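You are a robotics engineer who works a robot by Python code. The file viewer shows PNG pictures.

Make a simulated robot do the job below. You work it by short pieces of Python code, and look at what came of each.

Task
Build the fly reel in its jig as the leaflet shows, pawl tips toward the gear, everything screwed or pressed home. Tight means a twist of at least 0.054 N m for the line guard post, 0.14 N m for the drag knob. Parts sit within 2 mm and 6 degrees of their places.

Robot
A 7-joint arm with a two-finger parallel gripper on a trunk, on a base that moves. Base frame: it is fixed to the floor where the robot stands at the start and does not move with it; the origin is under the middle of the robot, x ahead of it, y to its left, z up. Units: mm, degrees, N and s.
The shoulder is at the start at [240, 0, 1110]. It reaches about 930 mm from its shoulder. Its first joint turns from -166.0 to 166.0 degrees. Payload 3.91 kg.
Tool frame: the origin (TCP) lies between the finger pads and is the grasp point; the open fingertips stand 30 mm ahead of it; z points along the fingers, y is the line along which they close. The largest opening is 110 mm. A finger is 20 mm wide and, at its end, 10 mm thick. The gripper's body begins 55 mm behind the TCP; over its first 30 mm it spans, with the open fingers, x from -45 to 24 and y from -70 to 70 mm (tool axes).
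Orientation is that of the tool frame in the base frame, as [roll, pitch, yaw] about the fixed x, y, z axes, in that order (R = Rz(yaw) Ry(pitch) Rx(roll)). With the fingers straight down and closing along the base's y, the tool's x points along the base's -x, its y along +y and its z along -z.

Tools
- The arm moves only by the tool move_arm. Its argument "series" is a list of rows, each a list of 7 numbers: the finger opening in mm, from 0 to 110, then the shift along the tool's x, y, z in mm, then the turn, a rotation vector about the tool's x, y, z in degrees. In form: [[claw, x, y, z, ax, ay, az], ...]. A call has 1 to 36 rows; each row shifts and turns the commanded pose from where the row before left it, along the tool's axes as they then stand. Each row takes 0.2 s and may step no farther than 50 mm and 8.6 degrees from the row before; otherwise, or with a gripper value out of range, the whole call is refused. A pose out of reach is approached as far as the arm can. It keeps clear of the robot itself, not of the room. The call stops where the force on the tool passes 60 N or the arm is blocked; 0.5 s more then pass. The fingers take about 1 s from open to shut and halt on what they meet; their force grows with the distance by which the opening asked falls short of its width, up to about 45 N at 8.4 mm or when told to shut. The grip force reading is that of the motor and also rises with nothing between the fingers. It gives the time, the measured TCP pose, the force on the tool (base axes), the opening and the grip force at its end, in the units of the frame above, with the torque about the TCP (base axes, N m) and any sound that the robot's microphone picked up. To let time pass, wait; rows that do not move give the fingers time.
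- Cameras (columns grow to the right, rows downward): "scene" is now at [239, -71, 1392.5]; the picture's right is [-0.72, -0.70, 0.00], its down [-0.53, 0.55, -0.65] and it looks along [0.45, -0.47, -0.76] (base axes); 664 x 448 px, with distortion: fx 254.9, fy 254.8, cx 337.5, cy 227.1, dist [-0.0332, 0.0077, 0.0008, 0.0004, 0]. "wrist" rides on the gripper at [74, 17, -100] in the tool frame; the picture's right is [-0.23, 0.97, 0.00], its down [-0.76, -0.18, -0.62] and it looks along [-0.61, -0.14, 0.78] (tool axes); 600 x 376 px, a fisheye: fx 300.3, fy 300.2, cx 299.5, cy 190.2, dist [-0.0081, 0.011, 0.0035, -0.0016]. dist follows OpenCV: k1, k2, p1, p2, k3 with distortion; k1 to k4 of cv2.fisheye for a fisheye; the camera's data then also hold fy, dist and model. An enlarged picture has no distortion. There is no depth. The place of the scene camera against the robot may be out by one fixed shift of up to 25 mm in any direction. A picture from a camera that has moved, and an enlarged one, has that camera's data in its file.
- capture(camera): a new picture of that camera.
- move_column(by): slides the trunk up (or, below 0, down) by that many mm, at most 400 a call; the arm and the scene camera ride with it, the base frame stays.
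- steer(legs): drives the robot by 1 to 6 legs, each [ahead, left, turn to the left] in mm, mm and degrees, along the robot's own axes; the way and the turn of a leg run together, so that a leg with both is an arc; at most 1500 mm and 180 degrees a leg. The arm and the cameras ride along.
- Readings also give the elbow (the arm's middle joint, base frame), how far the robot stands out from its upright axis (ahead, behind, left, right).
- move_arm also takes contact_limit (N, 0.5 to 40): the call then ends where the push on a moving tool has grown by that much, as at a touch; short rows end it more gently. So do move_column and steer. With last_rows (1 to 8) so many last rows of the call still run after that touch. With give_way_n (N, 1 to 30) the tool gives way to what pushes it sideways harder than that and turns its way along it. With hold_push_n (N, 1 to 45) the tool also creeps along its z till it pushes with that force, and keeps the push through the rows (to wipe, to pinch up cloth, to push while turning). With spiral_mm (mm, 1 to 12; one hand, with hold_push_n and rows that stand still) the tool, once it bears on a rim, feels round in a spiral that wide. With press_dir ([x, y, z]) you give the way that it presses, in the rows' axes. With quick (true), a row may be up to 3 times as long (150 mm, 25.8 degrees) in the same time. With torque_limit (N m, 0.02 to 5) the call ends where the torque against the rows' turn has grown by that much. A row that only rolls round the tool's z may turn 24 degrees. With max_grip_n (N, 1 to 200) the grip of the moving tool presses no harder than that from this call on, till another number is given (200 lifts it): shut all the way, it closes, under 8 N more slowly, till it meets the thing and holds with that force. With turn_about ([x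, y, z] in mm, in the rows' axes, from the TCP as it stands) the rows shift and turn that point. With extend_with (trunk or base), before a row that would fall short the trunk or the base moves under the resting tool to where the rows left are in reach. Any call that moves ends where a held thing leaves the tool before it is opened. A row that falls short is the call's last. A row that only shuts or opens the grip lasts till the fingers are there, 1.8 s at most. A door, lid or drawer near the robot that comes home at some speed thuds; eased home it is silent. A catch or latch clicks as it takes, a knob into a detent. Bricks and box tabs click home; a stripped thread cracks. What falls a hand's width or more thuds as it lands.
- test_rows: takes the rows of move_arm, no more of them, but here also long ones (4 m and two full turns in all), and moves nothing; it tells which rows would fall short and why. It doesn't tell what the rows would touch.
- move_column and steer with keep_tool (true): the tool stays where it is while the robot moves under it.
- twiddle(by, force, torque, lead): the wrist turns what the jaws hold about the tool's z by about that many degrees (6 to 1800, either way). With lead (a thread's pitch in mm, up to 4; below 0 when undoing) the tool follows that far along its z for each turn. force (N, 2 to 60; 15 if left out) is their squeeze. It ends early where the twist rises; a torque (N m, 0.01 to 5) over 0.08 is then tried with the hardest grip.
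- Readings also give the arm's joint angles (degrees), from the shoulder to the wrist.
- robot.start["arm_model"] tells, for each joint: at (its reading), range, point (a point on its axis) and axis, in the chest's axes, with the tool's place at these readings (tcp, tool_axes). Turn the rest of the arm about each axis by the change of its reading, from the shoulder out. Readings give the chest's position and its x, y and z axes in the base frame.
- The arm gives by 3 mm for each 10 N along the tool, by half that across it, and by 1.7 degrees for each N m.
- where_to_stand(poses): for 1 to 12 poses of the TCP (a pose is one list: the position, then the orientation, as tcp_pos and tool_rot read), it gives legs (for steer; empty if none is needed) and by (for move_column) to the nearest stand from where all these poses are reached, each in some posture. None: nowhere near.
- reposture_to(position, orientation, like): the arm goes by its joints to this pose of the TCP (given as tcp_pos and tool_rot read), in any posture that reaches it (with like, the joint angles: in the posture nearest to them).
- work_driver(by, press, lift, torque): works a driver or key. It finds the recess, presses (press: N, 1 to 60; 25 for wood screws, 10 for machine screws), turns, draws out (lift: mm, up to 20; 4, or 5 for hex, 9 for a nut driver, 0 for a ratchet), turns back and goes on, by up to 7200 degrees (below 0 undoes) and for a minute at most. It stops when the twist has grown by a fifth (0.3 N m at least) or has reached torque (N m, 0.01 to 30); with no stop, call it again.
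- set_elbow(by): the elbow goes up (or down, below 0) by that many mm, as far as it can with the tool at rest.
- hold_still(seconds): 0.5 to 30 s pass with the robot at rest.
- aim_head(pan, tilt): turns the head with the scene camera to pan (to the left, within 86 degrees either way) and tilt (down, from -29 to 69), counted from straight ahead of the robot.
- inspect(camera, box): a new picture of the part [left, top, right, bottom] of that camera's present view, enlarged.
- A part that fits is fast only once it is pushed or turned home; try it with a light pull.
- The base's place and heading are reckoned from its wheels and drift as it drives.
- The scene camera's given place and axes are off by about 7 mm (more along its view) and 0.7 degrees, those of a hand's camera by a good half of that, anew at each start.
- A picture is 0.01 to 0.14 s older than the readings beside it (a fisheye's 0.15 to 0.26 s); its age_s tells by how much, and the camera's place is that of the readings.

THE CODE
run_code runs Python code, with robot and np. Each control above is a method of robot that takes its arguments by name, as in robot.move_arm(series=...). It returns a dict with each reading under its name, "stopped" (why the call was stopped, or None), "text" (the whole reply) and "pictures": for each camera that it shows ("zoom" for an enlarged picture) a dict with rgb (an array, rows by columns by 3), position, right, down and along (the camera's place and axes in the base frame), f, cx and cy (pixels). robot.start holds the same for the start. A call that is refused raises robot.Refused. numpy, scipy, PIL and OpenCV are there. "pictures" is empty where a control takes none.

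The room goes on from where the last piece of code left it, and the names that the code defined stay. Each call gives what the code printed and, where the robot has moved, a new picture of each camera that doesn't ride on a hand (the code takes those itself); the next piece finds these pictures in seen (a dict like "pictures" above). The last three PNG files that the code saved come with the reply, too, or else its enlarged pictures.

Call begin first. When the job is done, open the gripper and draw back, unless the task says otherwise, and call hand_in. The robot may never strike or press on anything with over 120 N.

Request:
begin()

```text
The code runs in /workdir/runs/start0.
time_s: 0.0
tcp_pos: [149.6, -340.3, 1143.4]
tool_rot: [179.9, 0.0, 180.0]
contact_force: [-0.1, -0.2, -0.9]
torque: [0.0, 0.0, 0.06]
gripper_width: 109.9
finger_force: 0.1
joint angles: [37.7, 112.1, 62.5, 118.9, 56.8, 101.0, 14.6]
elbow: [482.5, -223.1, 1261.6]
trunk travel left (down, up): [-625.0, 57.0]
robot x, y, heading: [1.7, -0.9, 0.2]
stands out: [543.0, 340.0, 340.0, 412.0]
chest position: [139.7, 0.9, 1110.0]
chest axes: [[1.0, 0.0, 0.0], [0.0, 1.0, 0.0], [0.0, 0.0, 1.0]]
head pan, tilt: [-45.8, 49.5]
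at 0 s; pictures: scene
```

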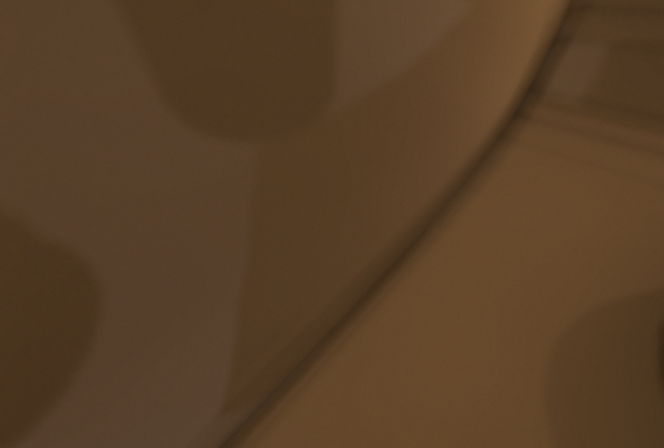

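```python
from PIL import Image
import cv2, json
print({k:v for k,v in robot.start.items() if k not in('pictures',)})
r=robot.capture(camera='wrist')
p=r['pictures']['wrist']
print({k:v for k,v in p.items() if k!='rgb'})
Image.fromarray(p['rgb']).save('w.png')
```

```text
{'stopped': None, 'text': 'time_s: 0.0\ntcp_pos: [149.6, -340.3, 1143.4]\ntool_rot: [179.9, 0.0, 180.0]\ncontact_force: [-0.1, -0.2, -0.9]\ntorque: [0.0, 0.0, 0.06]\ngripper_width: 109.9\nfinger_force: 0.1\njoint angles: [37.7, 112.1, 62.5, 118.9, 56.8, 101.0, 14.6]\nelbow: [482.5, -223.1, 1261.6]\ntrunk travel left (down, up): [-625.0, 57.0]\nrobot x, y, heading: [1.7, -0.9, 0.2]\nstands out: [543.0, 340.0, 340.0, 412.0]\nchest position: [139.7, 0.9, 1110.0]\nchest axes: [[1.0, 0.0, 0.0], [0.0, 1.0, 0.0], [0.0, 0.0, 1.0]]\nhead pan, tilt: [-45.8, 49.5]', 'time_s': 0.0, 'tcp_pos': [149.6, -340.3, 1143.4], 'tool_rot': [179.9, 0.0, 180.0], 'contact_force': [-0.1, -0.2, -0.9], 'torque': [0.0, 0.0, 0.06], 'gripper_width': 109.9, 'finger_force': 0.1, 'joint angles': [37.7, 112.1, 62.5, 118.9, 56.8, 101.0, 14.6], 'elbow': [482.5, -223.1, 1261.6], 'trunk travel left (down, up)': [-625.0, 57.0], 'robot x, y, heading': [1.7, -0.9, 0.2], 'stands out': [543.0, 340.0, 340.0, 412.0], 'chest position': [139.7, 0.9, 1110.0], 'chest axes': [[1.0, 0.0, 0.0], [0.0, 1.0, 0.0], [0.0, 0.0, 1.0]], 'head pan, tilt': [-45.8, 49.5], 'arm_model': {'at': [37.67, 112.12, 62.51, 118.95, 56.84, 101.05, 14.65], 'range': [[-164.0, 164.0], [-66.0, 124.0], [-147.0, 147.0], [2.0, 147.0], [-164.0, 164.0], [-115.0, 115.0], [-172.0, 172.0]], 'point': [[100.0, 0.0, 100.0], [100.0, 0.0, 0.0], [179.2, -61.1, 40.7], [340.0, -224.8, 150.6], [241.6, -281.0, 191.7], [9.1, -341.6, 238.7], [9.1, -341.6, 168.7]], 'axis': [[0.0, 0.0, -1.0], [-0.6111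, -0.7915, 0.0], [0.7333, -0.5662, 0.3765], [-0.0177, -0.5695, -0.8218], [-0.9497, -0.2475, 0.1919], [0.2521, -0.9677, -0.0005], [-0.0005, 0.0004, -1.0]], 'slides': [False, False, False, False, False, False, False], 'tcp': [9.0, -341.5, 33.7], 'tool_axes': [[-1.0, 0.0008, 0.0005], [0.0008, 1.0, 0.0004], [-0.0005, 0.0004, -1.0]]}}
{'position': array([  75.7, -322.6, 1243.1]), 'right': array([0.2274, 0.9738, 0.001 ]), 'down': array([ 0.7619, -0.1786,  0.6227]), 'along': array([ 0.6065, -0.1408, -0.7825]), 'f': 300.3, 'cx': 299.5, 'cy': 190.2, 'fy': 300.2, 'dist': array([-0.0081,  0.011 ,  0.0035, -0.0016]), 'model': 'fisheye', 'age_s': 0.227}
at 0 s; pictures: w.png
```

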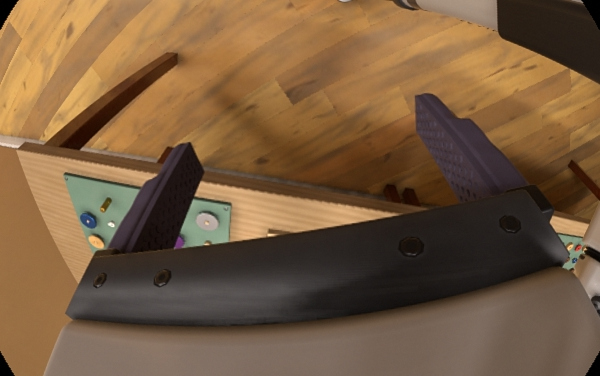

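```python
r=robot.aim_head(pan=10,tilt=45)
print(r['text'])
```

```text
time_s: 1.6
tcp_pos: [149.6, -340.3, 1143.4]
tool_rot: [179.9, 0.0, 180.0]
contact_force: [0.4, -0.7, -0.1]
torque: [0.03, 0.01, 0.01]
gripper_width: 109.9
finger_force: 0.0
joint angles: [37.7, 112.1, 62.5, 118.9, 56.8, 101.0, 14.6]
elbow: [482.5, -223.1, 1261.6]
trunk travel left (down, up): [-625.0, 57.0]
robot x, y, heading: [1.7, -0.9, 0.2]
stands out: [543.0, 340.0, 340.0, 412.0]
chest position: [139.7, 0.9, 1110.0]
chest axes: [[1.0, 0.0, 0.0], [0.0, 1.0, 0.0], [0.0, 0.0, 1.0]]
head pan, tilt: [10.1, 44.9]
at 2 s; pictures: scene
```

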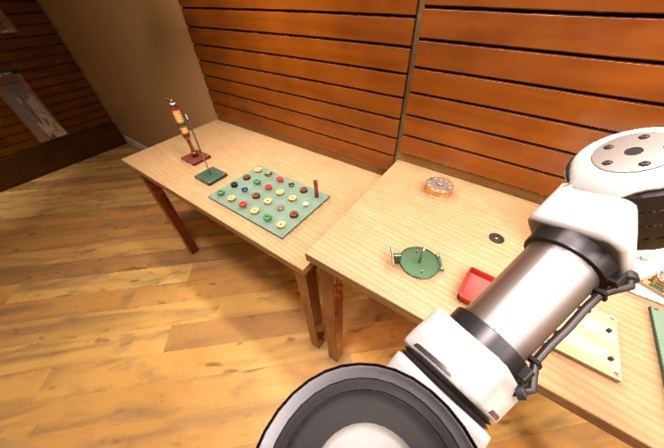

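```python
def cam(p): return {k:v for k,v in p.items() if k!='rgb'}
print(cam(seen['scene']))
S={}
S['a']=seen['scene']
def save(p,name,s=1):
    im=Image.fromarray(p['rgb'] if isinstance(p,dict) else p)
    if s!=1: im=im.resize((int(im.width*s),int(im.height*s)),Image.LANCZOS)
    im.save(name)
for n,(pan,tilt) in {'b':(-20,25),'c':(-80,35)}.items():
    robot.aim_head(pan=pan,tilt=tilt)
    S[n]=robot.capture(camera='scene')['pictures']['scene']
    print(cam(S[n]))
    save(S[n],n+'.png')
```

```text
{'position': array([ 273.3,   18.3, 1400.7]), 'right': array([ 0.175 , -0.9846,  0.    ]), 'down': array([-0.6953, -0.1236, -0.708 ]), 'along': array([ 0.6971,  0.1239, -0.7062]), 'f': 254.9, 'cx': 337.5, 'cy': 227.1, 'fy': 254.8, 'dist': array([-0.0332,  0.0077,  0.0008,  0.0004,  0.    ]), 'model': 'radial', 'age_s': 0.037}
{'position': array([ 284.9,  -41.7, 1440.7]), 'right': array([-0.3413, -0.94  ,  0.    ]), 'down': array([-0.3968,  0.1441, -0.9065]), 'along': array([ 0.8521, -0.3094, -0.4221]), 'f': 254.9, 'cx': 337.5, 'cy': 227.1, 'fy': 254.8, 'dist': array([-0.0332,  0.0077,  0.0008,  0.0004,  0.    ]), 'model': 'radial', 'age_s': 0.027}
{'position': array([ 189.9, -113.6, 1419.9]), 'right': array([-0.985 , -0.1723,  0.    ]), 'down': array([-0.0988,  0.5646, -0.8195]), 'along': array([ 0.1412, -0.8072, -0.5731]), 'f': 254.9, 'cx': 337.5, 'cy': 227.1, 'fy': 254.8, 'dist': array([-0.0332,  0.0077,  0.0008,  0.0004,  0.    ]), 'model': 'radial', 'age_s': 0.036}
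at 5 s; pictures: scene, b.png, c.png
```

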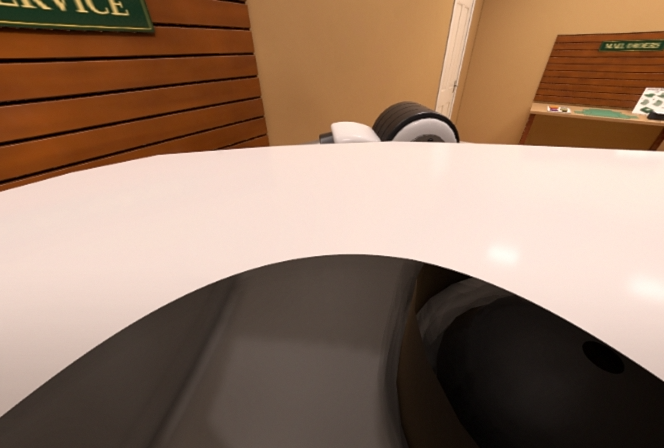

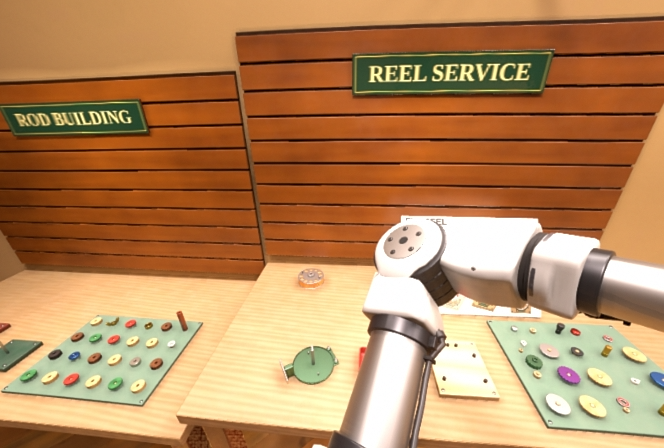

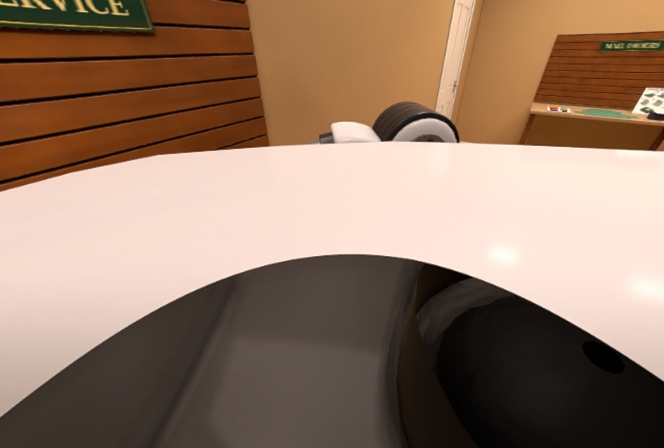

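```python
from scipy.spatial.transform import Rotation as Rot
def ray(p,u,v):
    K=np.array([[p['f'],0,p['cx']],[0,p.get('fy',p['f']),p['cy']],[0,0,1.]])
    pt=np.array([[[u,v]]],float)
    if p.get('model')=='fisheye':
        x,y=cv2.fisheye.undistortPoints(pt,K,np.array(p['dist'],float))[0,0]
    elif p.get('dist') is not None and len(p['dist'])>0:
        x,y=cv2.undistortPoints(pt,K,np.array(p['dist'],float))[0,0]
    else:
        x,y=(u-p['cx'])/K[0,0],(v-p['cy'])/K[1,1]
    d=np.array(p['right'])*x+np.array(p['down'])*y+np.array(p['along'])
    return np.array(p['position'],float),d/np.linalg.norm(d)
def onz(p,u,v,z):
    o,d=ray(p,u,v); return o+d*(z-o[2])/d[2]
def proj(p,P):
    P=np.atleast_2d(np.array(P,float))-np.array(p['position'])
    c=np.stack([P@np.array(p['right']),P@np.array(p['down']),P@np.array(p['along'])],1)
    K=np.array([[p['f'],0,p['cx']],[0,p.get('fy',p['f']),p['cy']],[0,0,1.]])
    if p.get('model')=='fisheye':
        r=np.hypot(c[:,0],c[:,1]); th=np.arctan2(r,c[:,2]); k=p['dist']
        td=th*(1+k[0]*th**2+k[1]*th**4+k[2]*th**6+k[3]*th**8)
        return np.stack([K[0,0]*td*c[:,0]/r+K[0,2],K[1,1]*td*c[:,1]/r+K[1,2]],1)
    D=np.array(p['dist'],float) if p.get('dist') is not None and len(p['dist'])>0 else np.zeros(5)
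    return cv2.projectPoints(c.reshape(-1,1,3),np.zeros(3),np.zeros(3),K,D)[0].reshape(-1,2)
def tri(obs):
    A=np.zeros((3,3));b=np.zeros(3);rs=[]
    for p,u,v in obs:
        o,d=ray(p,u,v);M=np.eye(3)-np.outer(d,d);A+=M;b+=M@o;rs.append((o,d))
    X=np.linalg.solve(A,b)
    return X,[float(np.round(np.linalg.norm(np.cross(X-o,d)),2)) for o,d in rs]
np.set_printoptions(precision=2,suppress=True,linewidth=150)
print(tri([(S['a'],306,255),(S['b'],177,415)]))
print(tri([(S['a'],398,161),(S['b'],267,263)]))
print(tri([(S['a'],438,185),(S['b'],311,277)]))
print(tri([(S['a'],421,262),(S['b'],313,365)]))
for z in (750,800,850,900):
    print(z,[onz(S['b'],u,v,z)[:2] for u,v in [(177,415),(267,263),(600,444),(313,365),(465,370),(580,375)]])
```

```text
(array([746.83, 201.5 , 780.34]), [0.76, 0.76])
(array([1312.5 ,  -72.35,  808.77]), [2.97, 2.97])
(array([1117.93, -223.81,  830.64]), [7.89, 7.89])
(array([ 706.89, -127.16,  867.36]), [3.68, 3.68])
750 [array([767.26, 212.06]), array([1403.21,  -77.11]), array([ 364.35, -712.24]), array([ 788.7 , -146.81]), array([ 618.44, -560.6 ]), array([ 486.74, -862.07])]
800 [array([732.34, 193.69]), array([1322.26,  -74.55]), array([ 358.6, -663.7]), array([ 752.23, -139.2 ]), array([ 594.29, -523.04]), array([ 472.13, -802.68])]
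850 [array([697.43, 175.32]), array([1241.3 ,  -71.98]), array([ 352.85, -615.16]), array([ 715.76, -131.59]), array([ 570.15, -485.48]), array([ 457.52, -743.29])]
900 [array([662.51, 156.95]), array([1160.35,  -69.42]), array([ 347.1 , -566.62]), array([ 679.29, -123.98]), array([ 546.  , -447.91]), array([ 442.91, -683.91])]
at 5 s; pictures: none, as the robot has not moved
```

```python
robot.aim_head(pan=0,tilt=45)
r=robot.steer(legs=[[0,0,-23.5],[0,-200,0]])
print(r['text'])
r=robot.set_elbow(by=-150)
print(r['text'])
```

```text
time_s: 10.2
tcp_pos: [-83.3, -551.5, 1143.6]
tool_rot: [180.0, 0.0, 155.8]
contact_force: [-0.8, -0.4, 0.6]
torque: [-0.01, 0.01, -0.01]
gripper_width: 109.9
finger_force: 0.1
joint angles: [37.7, 112.1, 62.5, 118.9, 56.8, 101.1, 14.6]
elbow: [265.7, -580.0, 1262.8]
trunk travel left (down, up): [-625.0, 57.0]
robot x, y, heading: [-81.3, -180.4, -24.3]
stands out: [543.0, 340.0, 340.0, 411.0]
chest position: [48.6, -235.2, 1110.0]
chest axes: [[0.9126, -0.4088, 0.0], [0.4088, 0.9126, -0.0007], [0.0003, 0.0007, 1.0]]
head pan, tilt: [-0.1, 45.0]
time_s: 11.3
tcp_pos: [-83.3, -552.6, 1144.3]
tool_rot: [180.0, -0.1, 155.9]
contact_force: [0.1, -0.4, -0.9]
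torque: [0.0, 0.02, 0.02]
gripper_width: 109.9
finger_force: 0.1
joint angles: [46.1, 98.6, 55.3, 118.9, 63.6, 114.9, 6.4]
elbow: [233.3, -620.2, 1182.2]
out of reach, approached as far as the arm can: row 1
trunk travel left (down, up): [-625.0, 57.0]
robot x, y, heading: [-81.4, -180.8, -24.3]
stands out: [537.0, 340.0, 340.0, 411.0]
chest position: [47.8, -236.5, 1108.9]
chest axes: [[0.9126, -0.4088, 0.0], [0.4088, 0.9126, -0.0002], [0.0001, 0.0002, 1.0]]
head pan, tilt: [-0.1, 45.0]
at 11 s; pictures: scene
```

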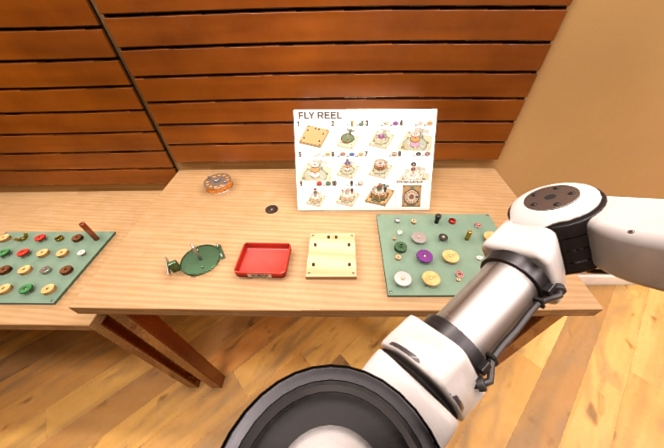

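```python
S['d']=seen['scene']
z=robot.inspect(camera='scene',box=[288,102,444,216])['pictures']['zoom']; print(cam(z),z['rgb'].shape); save(z,'z1.png')
z=robot.inspect(camera='scene',box=[370,205,510,300])['pictures']['zoom']; save(z,'z2.png')
z=robot.inspect(camera='scene',box=[160,165,365,290])['pictures']['zoom']; save(z,'z3.png')
```

```text
{'position': array([ 171. , -291.8, 1399.8]), 'right': array([-0.41, -0.91,  0.  ]), 'down': array([-0.64,  0.29, -0.71]), 'along': array([ 0.64, -0.29, -0.71]), 'f': 983.7, 'cx': 220.2, 'cy': 489.7, 'age_s': 0.036} (447, 664, 3)
at 11 s; pictures: z1.png, z2.png, z3.png
```

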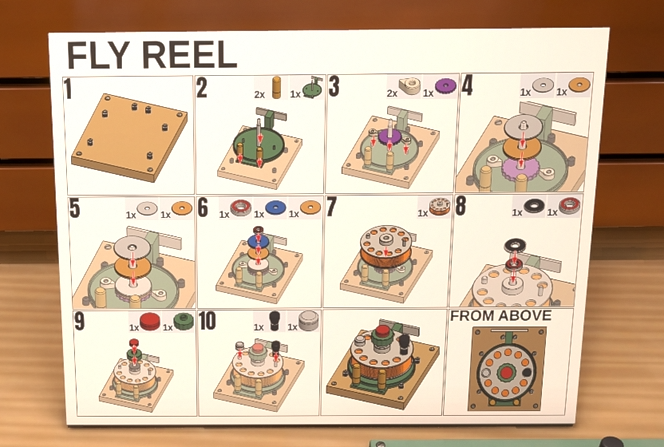

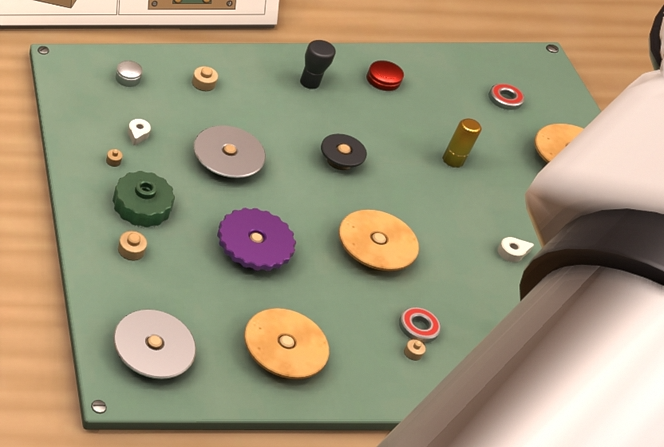

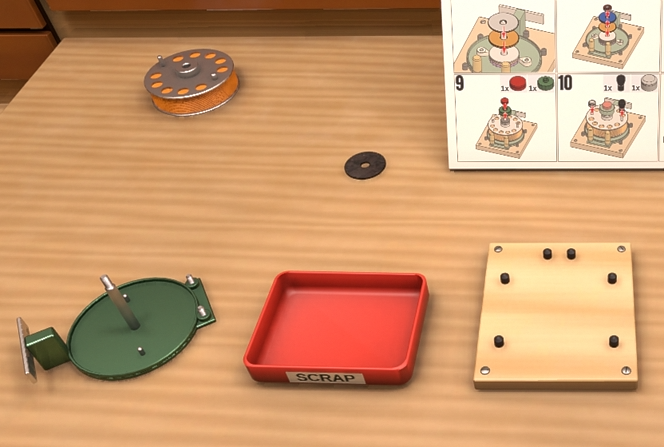

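```python
z=robot.inspect(camera='scene',box=[292,118,368,169])['pictures']['zoom']; save(z,'z1.png',1.5)
z=robot.inspect(camera='scene',box=[362,118,438,169])['pictures']['zoom']; save(z,'z2.png',1.5)
z=robot.inspect(camera='scene',box=[340,150,438,212])['pictures']['zoom']; save(z,'z3.png',1.5)
```

```text
at 11 s; pictures: z1.png, z2.png, z3.png
```

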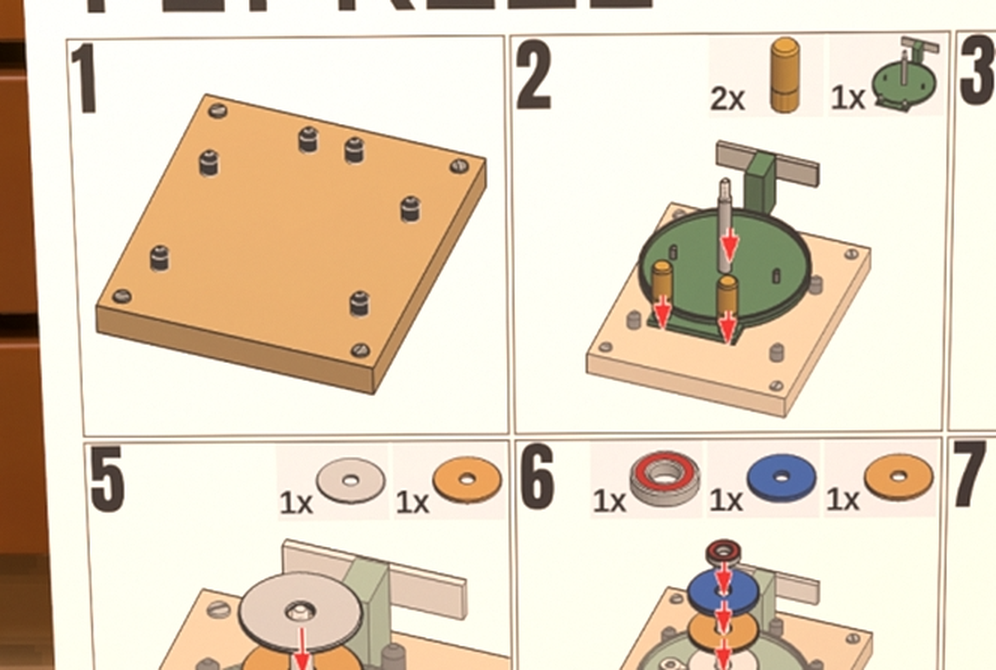

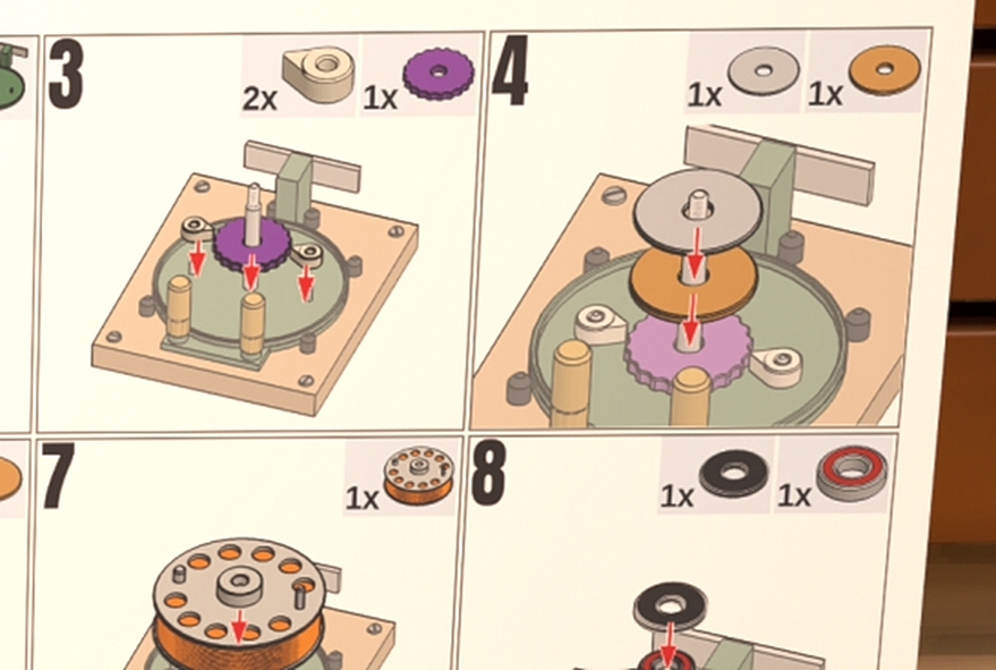

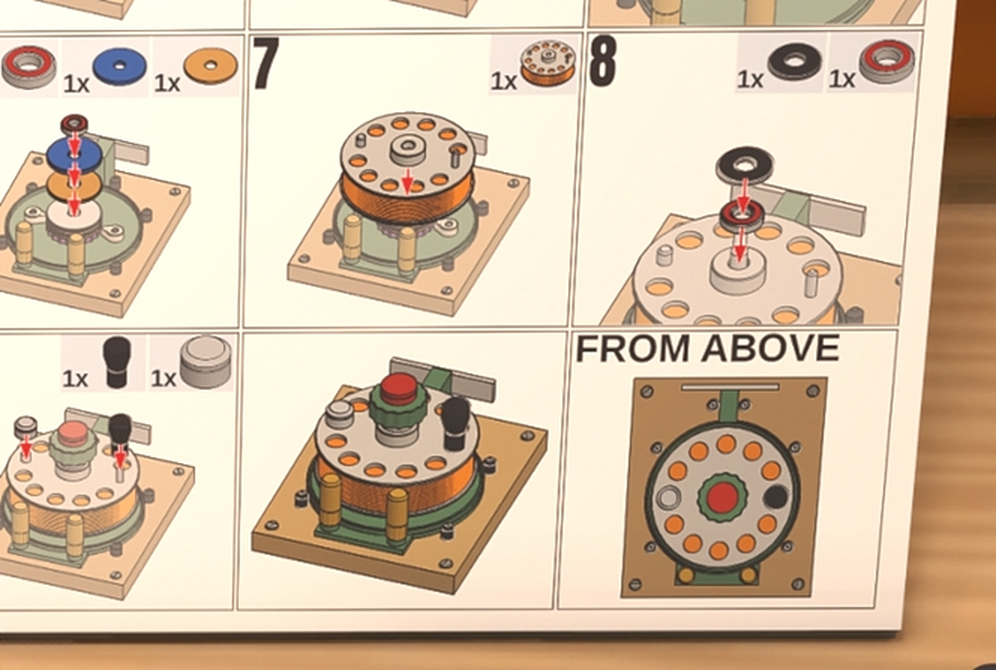

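```python
z=robot.inspect(camera='scene',box=[294,149,368,184])['pictures']['zoom']; save(z,'z1.png',1.8)
z=robot.inspect(camera='scene',box=[294,178,368,212])['pictures']['zoom']; save(z,'z2.png',1.8)
z=robot.inspect(camera='scene',box=[362,178,436,212])['pictures']['zoom']; save(z,'z3.png',1.8)
```

```text
at 11 s; pictures: z1.png, z2.png, z3.png
```

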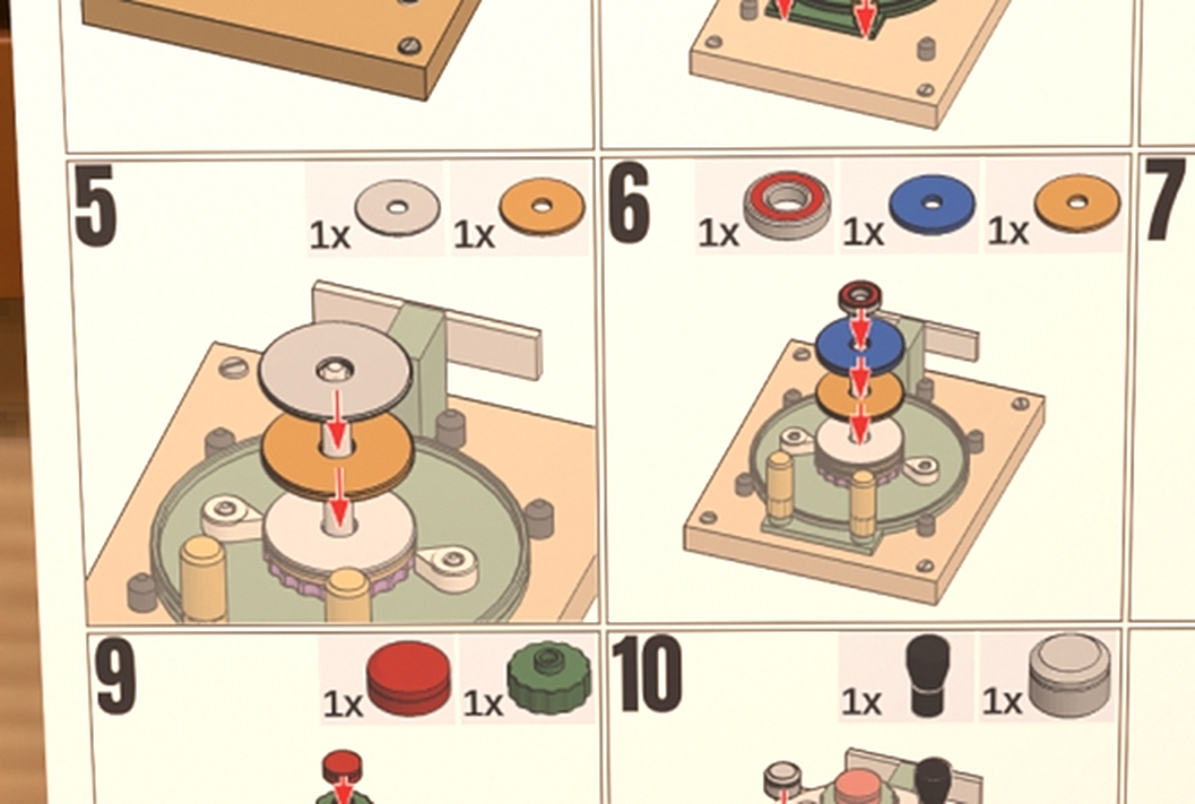

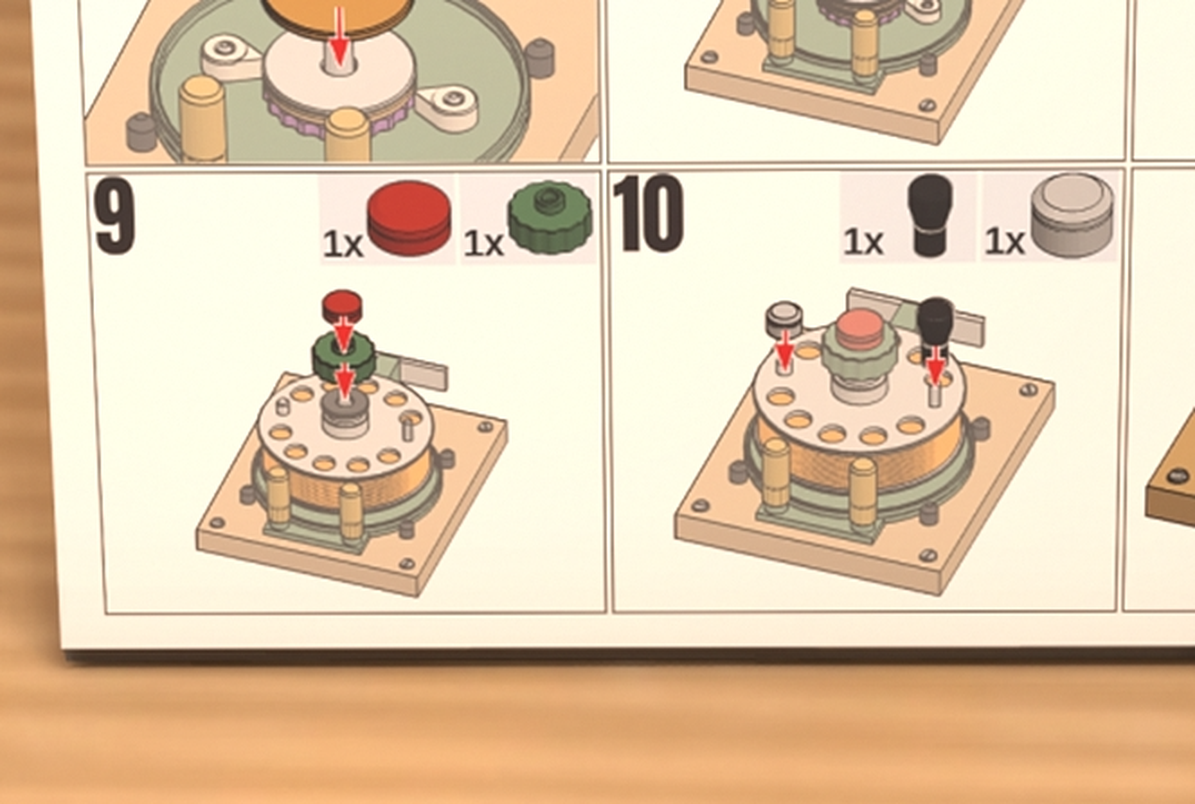

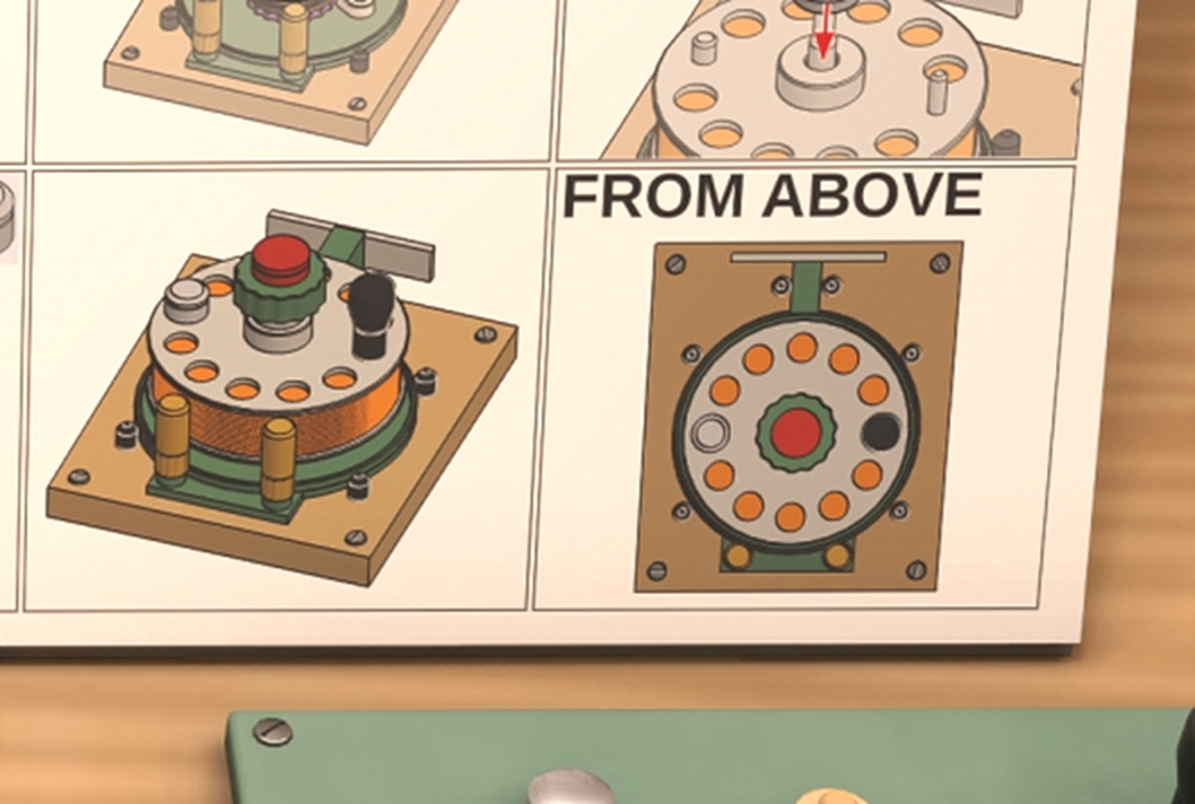

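```python
print(tri([(S['a'],306,255),(S['b'],177,415),(S['d'],71,307)]))
print(tri([(S['a'],398,161),(S['b'],267,263),(S['d'],178,169)]))
print(tri([(S['a'],496,238),(S['d'],271,209)]))
print(tri([(S['a'],421,262),(S['b'],313,365),(S['d'],201,261)]))
h=np.radians(-24.1)
U=np.array([np.cos(h),np.sin(h),0]);V=np.array([-np.sin(h),np.cos(h),0])
for n,(u,v) in dict(fl=(71,307),fr=(601,311),frame=(201,261),spool=(218,187),jig=(331,254),m1=(377,214),m2=(388,296),m3=(488,214),leafl=(297,210),leafr=(430,210),worn=(271,209)).items():
    P=onz(S['d'],u,v,810); print(n,P,round(P@U),round(P@V))
print('robot',np.array([-81.4,-180.8,0])@U,np.array([-81.4,-180.8,0])@V)
```

```text
(array([708.3 , 184.97, 831.55]), [1.83, 3.5, 2.18])
(array([1246.19,  -68.04,  847.41]), [3.54, 4.1, 1.37])
(array([ 850.93, -354.77,  846.66]), [4.91, 4.91])
(array([ 712.38, -128.39,  854.21]), [7.16, 2.53, 7.68])
fl [726.27 203.72 810.  ] 580 483
fr [  164.65 -1016.41   810.  ] 565 -861
frame [ 745.09 -114.54  810.  ] 727 200
spool [1104.7  -198.71  810.  ] 1090 270
jig [ 613.94 -470.67  810.  ] 753 -179
m1 [ 711.06 -685.24  810.  ] 929 -335
m2 [ 425.73 -549.91  810.  ] 613 -328
m3 [  552.18 -1040.09   810.  ] 929 -724
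leafl [ 844.73 -439.83  810.  ] 951 -57
leafr [ 652.62 -866.89  810.  ] 950 -525
worn [ 887.89 -357.59  810.  ] 957 36
robot -0.4785547898152894 -198.27851871877888
at 11 s; pictures: none, as the robot has not moved
```

```python
LAST={}
def upd(r):
    LAST.clear(); LAST.update({k:v for k,v in r.items() if k!='pictures'}); return r
def pose(r=None):
    r=r or LAST
    return np.array(r['tcp_pos'],float),Rot.from_euler('xyz',r['tool_rot'],degrees=True).as_matrix()
def Rdown(yaw):
    # yaw: direction (deg, base) in which the tool's -x points (camera looks that way)
    return Rot.from_euler('xyz',[180,0,180+yaw],degrees=True).as_matrix()
def mkrows(p0,R0,p1,R1,claw,step=40,astep=8,n=None):
    rv=Rot.from_matrix(R0.T@R1).as_rotvec()
    if n is None: n=max(1,int(np.ceil(np.linalg.norm(p1-p0)/step)),int(np.ceil(np.degrees(np.linalg.norm(rv))/astep)))
    rows=[];R=R0.copy()
    for i in range(n):
        d=R.T@((p1-p0)/n)
        rows.append([float(claw)]+[float(x) for x in d]+[float(x) for x in np.degrees(rv/n)])
        R=R@Rot.from_rotvec(rv/n).as_matrix()
    return rows
def brief(r):
    keys=['time_s','tcp_pos','tool_rot','contact_force','torque','gripper_width','finger_force','stopped']
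    print({k:r.get(k) for k in keys})
    std=('time_s','tcp_pos','tool_rot','contact_force','torque:','gripper_width','finger_force','joint angles','elbow:','trunk travel','robot x','stands out','chest p','chest a','head pan')
    ex=[l for l in r['text'].split('\n') if not l.startswith(std)]
    if ex: print('   ',ex)
r=upd(robot.steer(legs=[[90,-90,0]])); print(r['text'])
H=-24.1
def T(u,v,z): return U*u+V*v+np.array([0,0,z])
p0,R0=pose()
rows=mkrows(p0,R0,T(560,-500,1120),Rdown(H),110)+mkrows(T(560,-500,1120),Rdown(H),T(680,-300,1080),Rdown(H),110)
print(len(rows)); print(robot.test_rows(series=rows)['text'])
```

```text
time_s: 13.0
tcp_pos: [-37.6, -668.2, 1143.7]
tool_rot: [180.0, 0.0, 155.8]
contact_force: [-0.2, 0.0, -0.2]
torque: [0.02, -0.01, 0.0]
gripper_width: 109.9
finger_force: 0.1
joint angles: [46.1, 98.6, 55.3, 118.9, 63.6, 114.8, 6.4]
elbow: [274.8, -737.8, 1181.7]
trunk travel left (down, up): [-624.0, 58.0]
robot x, y, heading: [-36.4, -298.1, -24.1]
stands out: [537.0, 340.0, 340.0, 412.0]
chest position: [93.0, -352.5, 1109.7]
chest axes: [[0.9126, -0.4089, -0.0003], [0.4089, 0.9126, 0.0002], [0.0002, -0.0003, 1.0]]
head pan, tilt: [-0.1, 45.0]
15
every row is in reach
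at 13 s; pictures: scene
```

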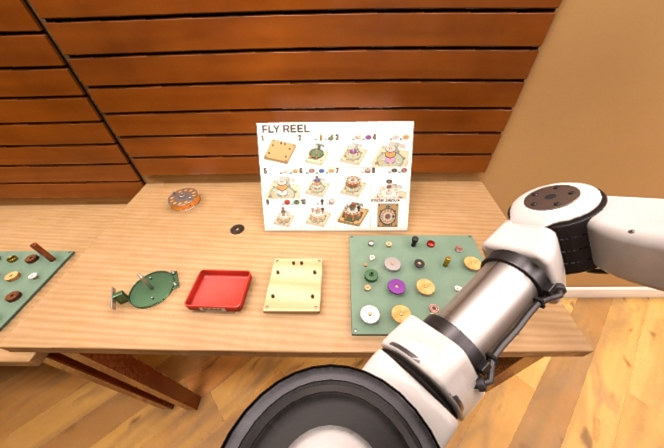

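```python
S['e']=seen['scene']
S['e_jig']=robot.inspect(camera='scene',box=[240,245,351,320])['pictures']['zoom']
S['e_frame']=robot.inspect(camera='scene',box=[95,250,206,325])['pictures']['zoom']
S['e_spool']=robot.inspect(camera='scene',box=[145,175,256,250])['pictures']['zoom']
save(S['e_frame'],'z1.png');save(S['e_spool'],'z2.png')
r=upd(robot.move_arm(series=rows)); print(r['text'])
W={}
def wcap(name=None):
    r=robot.capture(camera='wrist'); p=r['pictures']['wrist']
    p['tcp']=pose(r) if 'tcp_pos' in r else pose()
    if name: W[name]=p
    return p
p=wcap('a'); save(p,'w.png',1.5)
```

```text
time_s: 16.4
tcp_pos: [500.6, -551.7, 1080.1]
tool_rot: [-179.9, -0.1, 155.8]
contact_force: [0.3, 0.4, -0.1]
torque: [0.0, -0.01, -0.01]
gripper_width: 109.9
finger_force: 0.0
joint angles: [-63.2, 102.9, 66.7, 125.2, 65.5, 100.7, 113.1]
elbow: [473.5, -200.7, 1205.0]
joints allow a turn about the tool's z of: [60.0, -90.0]
trunk travel left (down, up): [-624.0, 58.0]
robot x, y, heading: [-36.2, -298.5, -24.1]
stands out: [640.0, 340.0, 359.0, 340.0]
chest position: [94.3, -352.9, 1110.2]
chest axes: [[0.9126, -0.4089, -0.0002], [0.4089, 0.9126, 0.0001], [0.0001, -0.0001, 1.0]]
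head pan, tilt: [-0.1, 45.0]
at 16 s; pictures: scene, z1.png, z2.png, w.png
```

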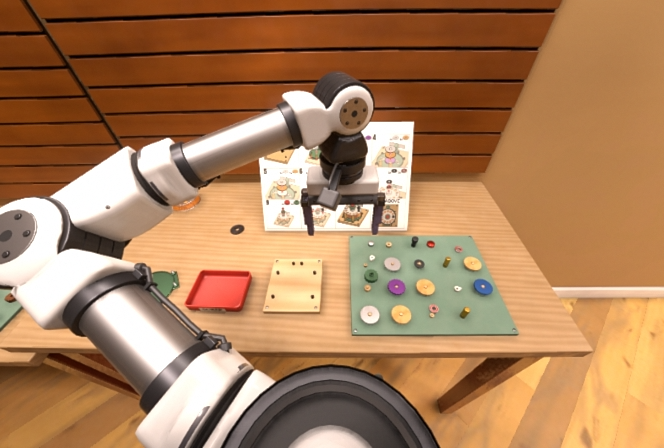

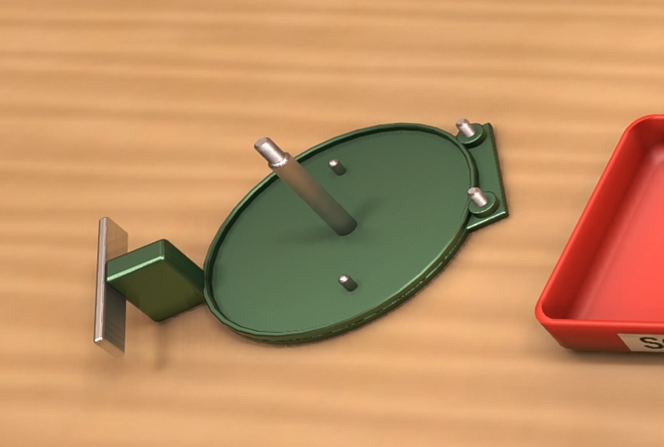

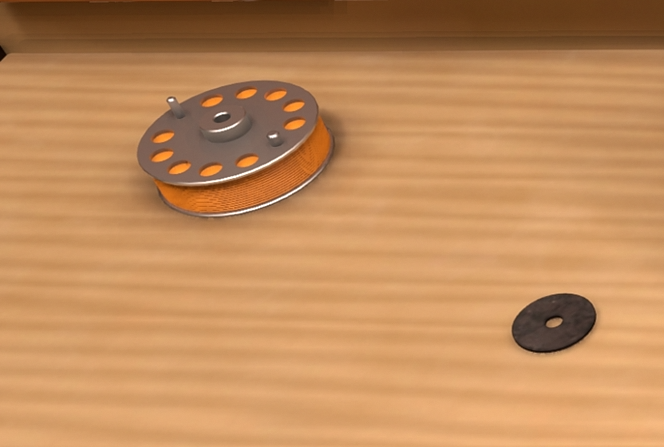

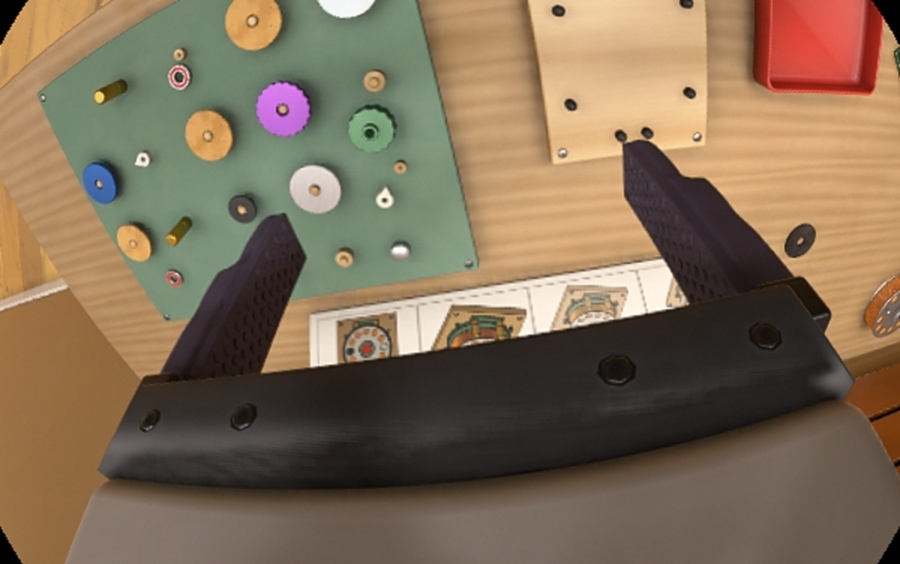

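```python
S['f']=seen['scene']
S['f_m1']=robot.inspect(camera='scene',box=[345,230,456,305])['pictures']['zoom']
S['f_m2']=robot.inspect(camera='scene',box=[410,230,521,305])['pictures']['zoom']
S['f_m3']=robot.inspect(camera='scene',box=[348,270,520,340])['pictures']['zoom']
save(S['f_m1'],'z1.png',1.5);save(S['f_m2'],'z2.png',1.5);save(S['f_m3'],'z3.png',1.5)
print(cam(S['f']))
```

```text
{'position': array([ 216.5, -408.4, 1400.5]), 'right': array([-0.41, -0.91, -0.  ]), 'down': array([-0.64,  0.29, -0.71]), 'along': array([ 0.64, -0.29, -0.71]), 'f': 254.9, 'cx': 337.5, 'cy': 227.1, 'fy': 254.8, 'dist': array([-0.03,  0.01,  0.  ,  0.  ,  0.  ]), 'model': 'radial', 'age_s': 0.021}
at 16 s; pictures: z1.png, z2.png, z3.png
```

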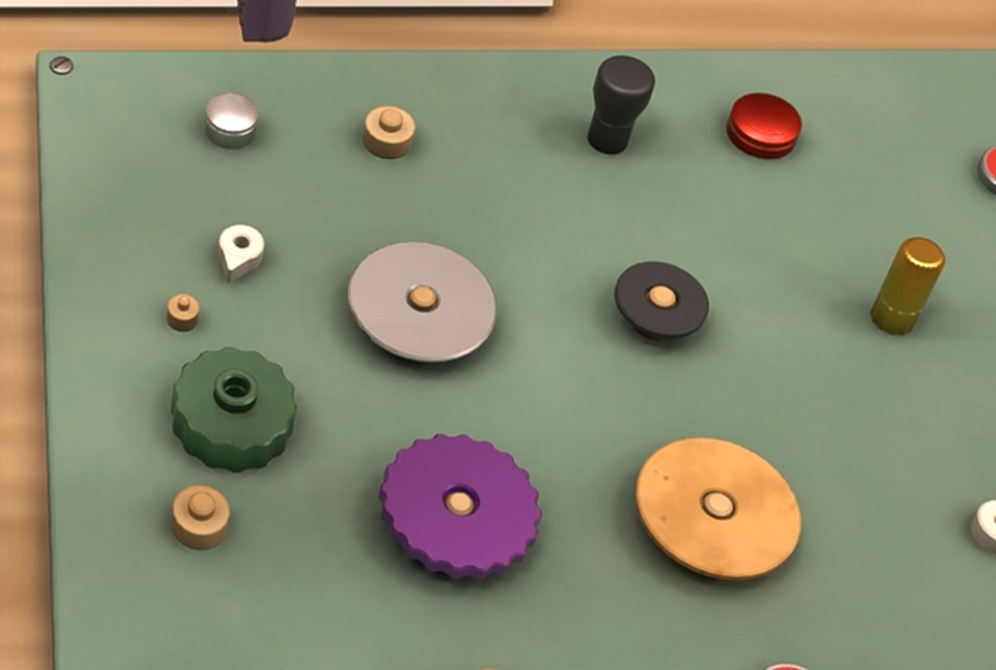

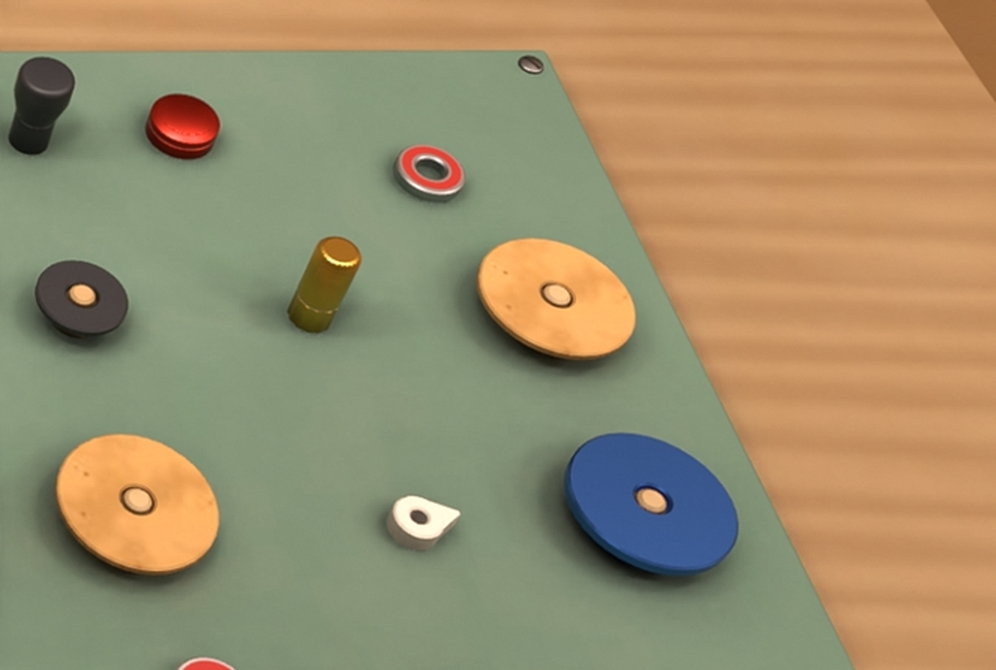

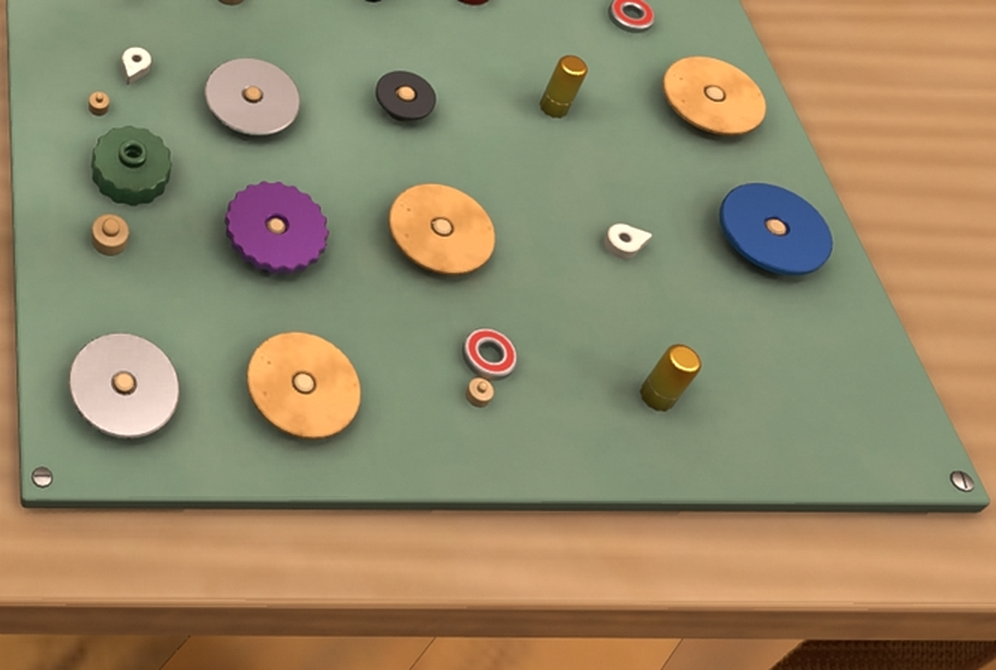

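```python
import time
CLAW=[110.]
def mv(p1=None,R1=None,claw=None,step=40,astep=8,fix=True,tol=0.35,**kw):
    p0,R0=pose()
    if claw is not None: CLAW[0]=claw
    p1=p0 if p1 is None else np.array(p1,float); R1=R0 if R1 is None else R1
    rows=mkrows(p0,R0,p1,R1,CLAW[0],step,astep)
    while rows:
        r=upd(robot.move_arm(series=rows[:36],**kw)); rows=rows[36:]
        if r['stopped'] or 'out of reach' in r['text']:
            brief(r); return r
    if fix:
        for i in range(2):
            p0,R0=pose()
            if np.linalg.norm(p1-p0)<tol and np.degrees(Rot.from_matrix(R0.T@R1).magnitude())<0.2: break
            r=upd(robot.move_arm(series=mkrows(p0,R0,p1,R1,CLAW[0])))
    return r
def uvz(P): P=np.array(P); return np.array([P@U,P@V,P[2]])
def zoom(box,camera='wrist'):
    r=robot.inspect(camera=camera,box=[float(b) for b in box]); z=r['pictures']['zoom']; z['tcp']=pose(); return z
print(tri([(S['f'],396,286.5),(W['a'],283/1.5,110/1.5)]))
print(tri([(S['f'],392.5,263.5),(W['a'],315/1.5,190/1.5)]))
print(tri([(S['f'],320,261),(W['a'],562/1.5,153/1.5)]))
t=time.time()
r=mv(T(690,-420,980),Rdown(H),fix=False); brief(r); print(uvz(pose()[0]),time.time()-t)
r=mv(T(690,-420,980),Rdown(H)); brief(r); print(uvz(pose()[0]))
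t=time.time();p=wcap('b');print(time.time()-t); save(p,'w.png',1.5)
t=time.time();z=zoom([240,60,340,160]);print(time.time()-t);print(cam(z),z['rgb'].shape);print(cam(p)); save(z,'z1.png')
```

```text
(array([ 434.65, -636.76,  920.79]), [8.53, 8.53])
(array([ 489.53, -663.33,  918.89]), [9.58, 9.58])
(array([ 544.73, -511.2 ,  956.15]), [3.34, 3.34])
{'time_s': 17.8, 'tcp_pos': [457.3, -664.0, 979.7], 'tool_rot': [179.9, 0.0, 155.8], 'contact_force': [-0.6, 0.0, 0.1], 'torque': [-0.01, 0.02, 0.0], 'gripper_width': 109.9, 'finger_force': 0.0, 'stopped': None}
    ["joints allow a turn about the tool's z of: [70.0, -270.0]"]
[ 688.57 -419.39  979.7 ] 0.5347657203674316
{'time_s': 19.4, 'tcp_pos': [457.2, -664.3, 979.9], 'tool_rot': [179.9, -0.1, 155.8], 'contact_force': [-0.7, 0.2, -0.3], 'torque': [0.02, 0.01, -0.02], 'gripper_width': 109.9, 'finger_force': 0.1, 'stopped': None}
    ["joints allow a turn about the tool's z of: [70.0, -270.0]"]
[ 688.6  -419.71  979.9 ]
1.0196659564971924
0.8499565124511719
{'position': array([ 396.7, -618.3, 1079.9]), 'right': array([0.6, 0.8, 0. ]), 'down': array([ 0.62, -0.47,  0.62]), 'along': array([ 0.5 , -0.38, -0.78]), 'f': 1623.9, 'cx': 356.4, 'cy': 763.8, 'age_s': 0.234, 'tcp': (array([ 457.2, -664.3,  979.9]), array([[-0.91,  0.41, -0.  ],
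       [ 0.41,  0.91,  0.  ],
       [ 0.  ,  0.  , -1.  ]]))} (600, 600, 3)
{'position': array([ 396.7, -618.3, 1079.9]), 'right': array([0.6, 0.8, 0. ]), 'down': array([ 0.62, -0.47,  0.62]), 'along': array([ 0.5 , -0.38, -0.78]), 'f': 300.3, 'cx': 299.5, 'cy': 190.2, 'fy': 300.2, 'dist': array([-0.01,  0.01,  0.  , -0.  ]), 'model': 'fisheye', 'age_s': 0.234, 'tcp': (array([ 457.2, -664.3,  979.9]), array([[-0.91,  0.41, -0.  ],
       [ 0.41,  0.91,  0.  ],
       [ 0.  ,  0.  , -1.  ]]))}
at 19 s; pictures: scene, w.png, z1.png
```

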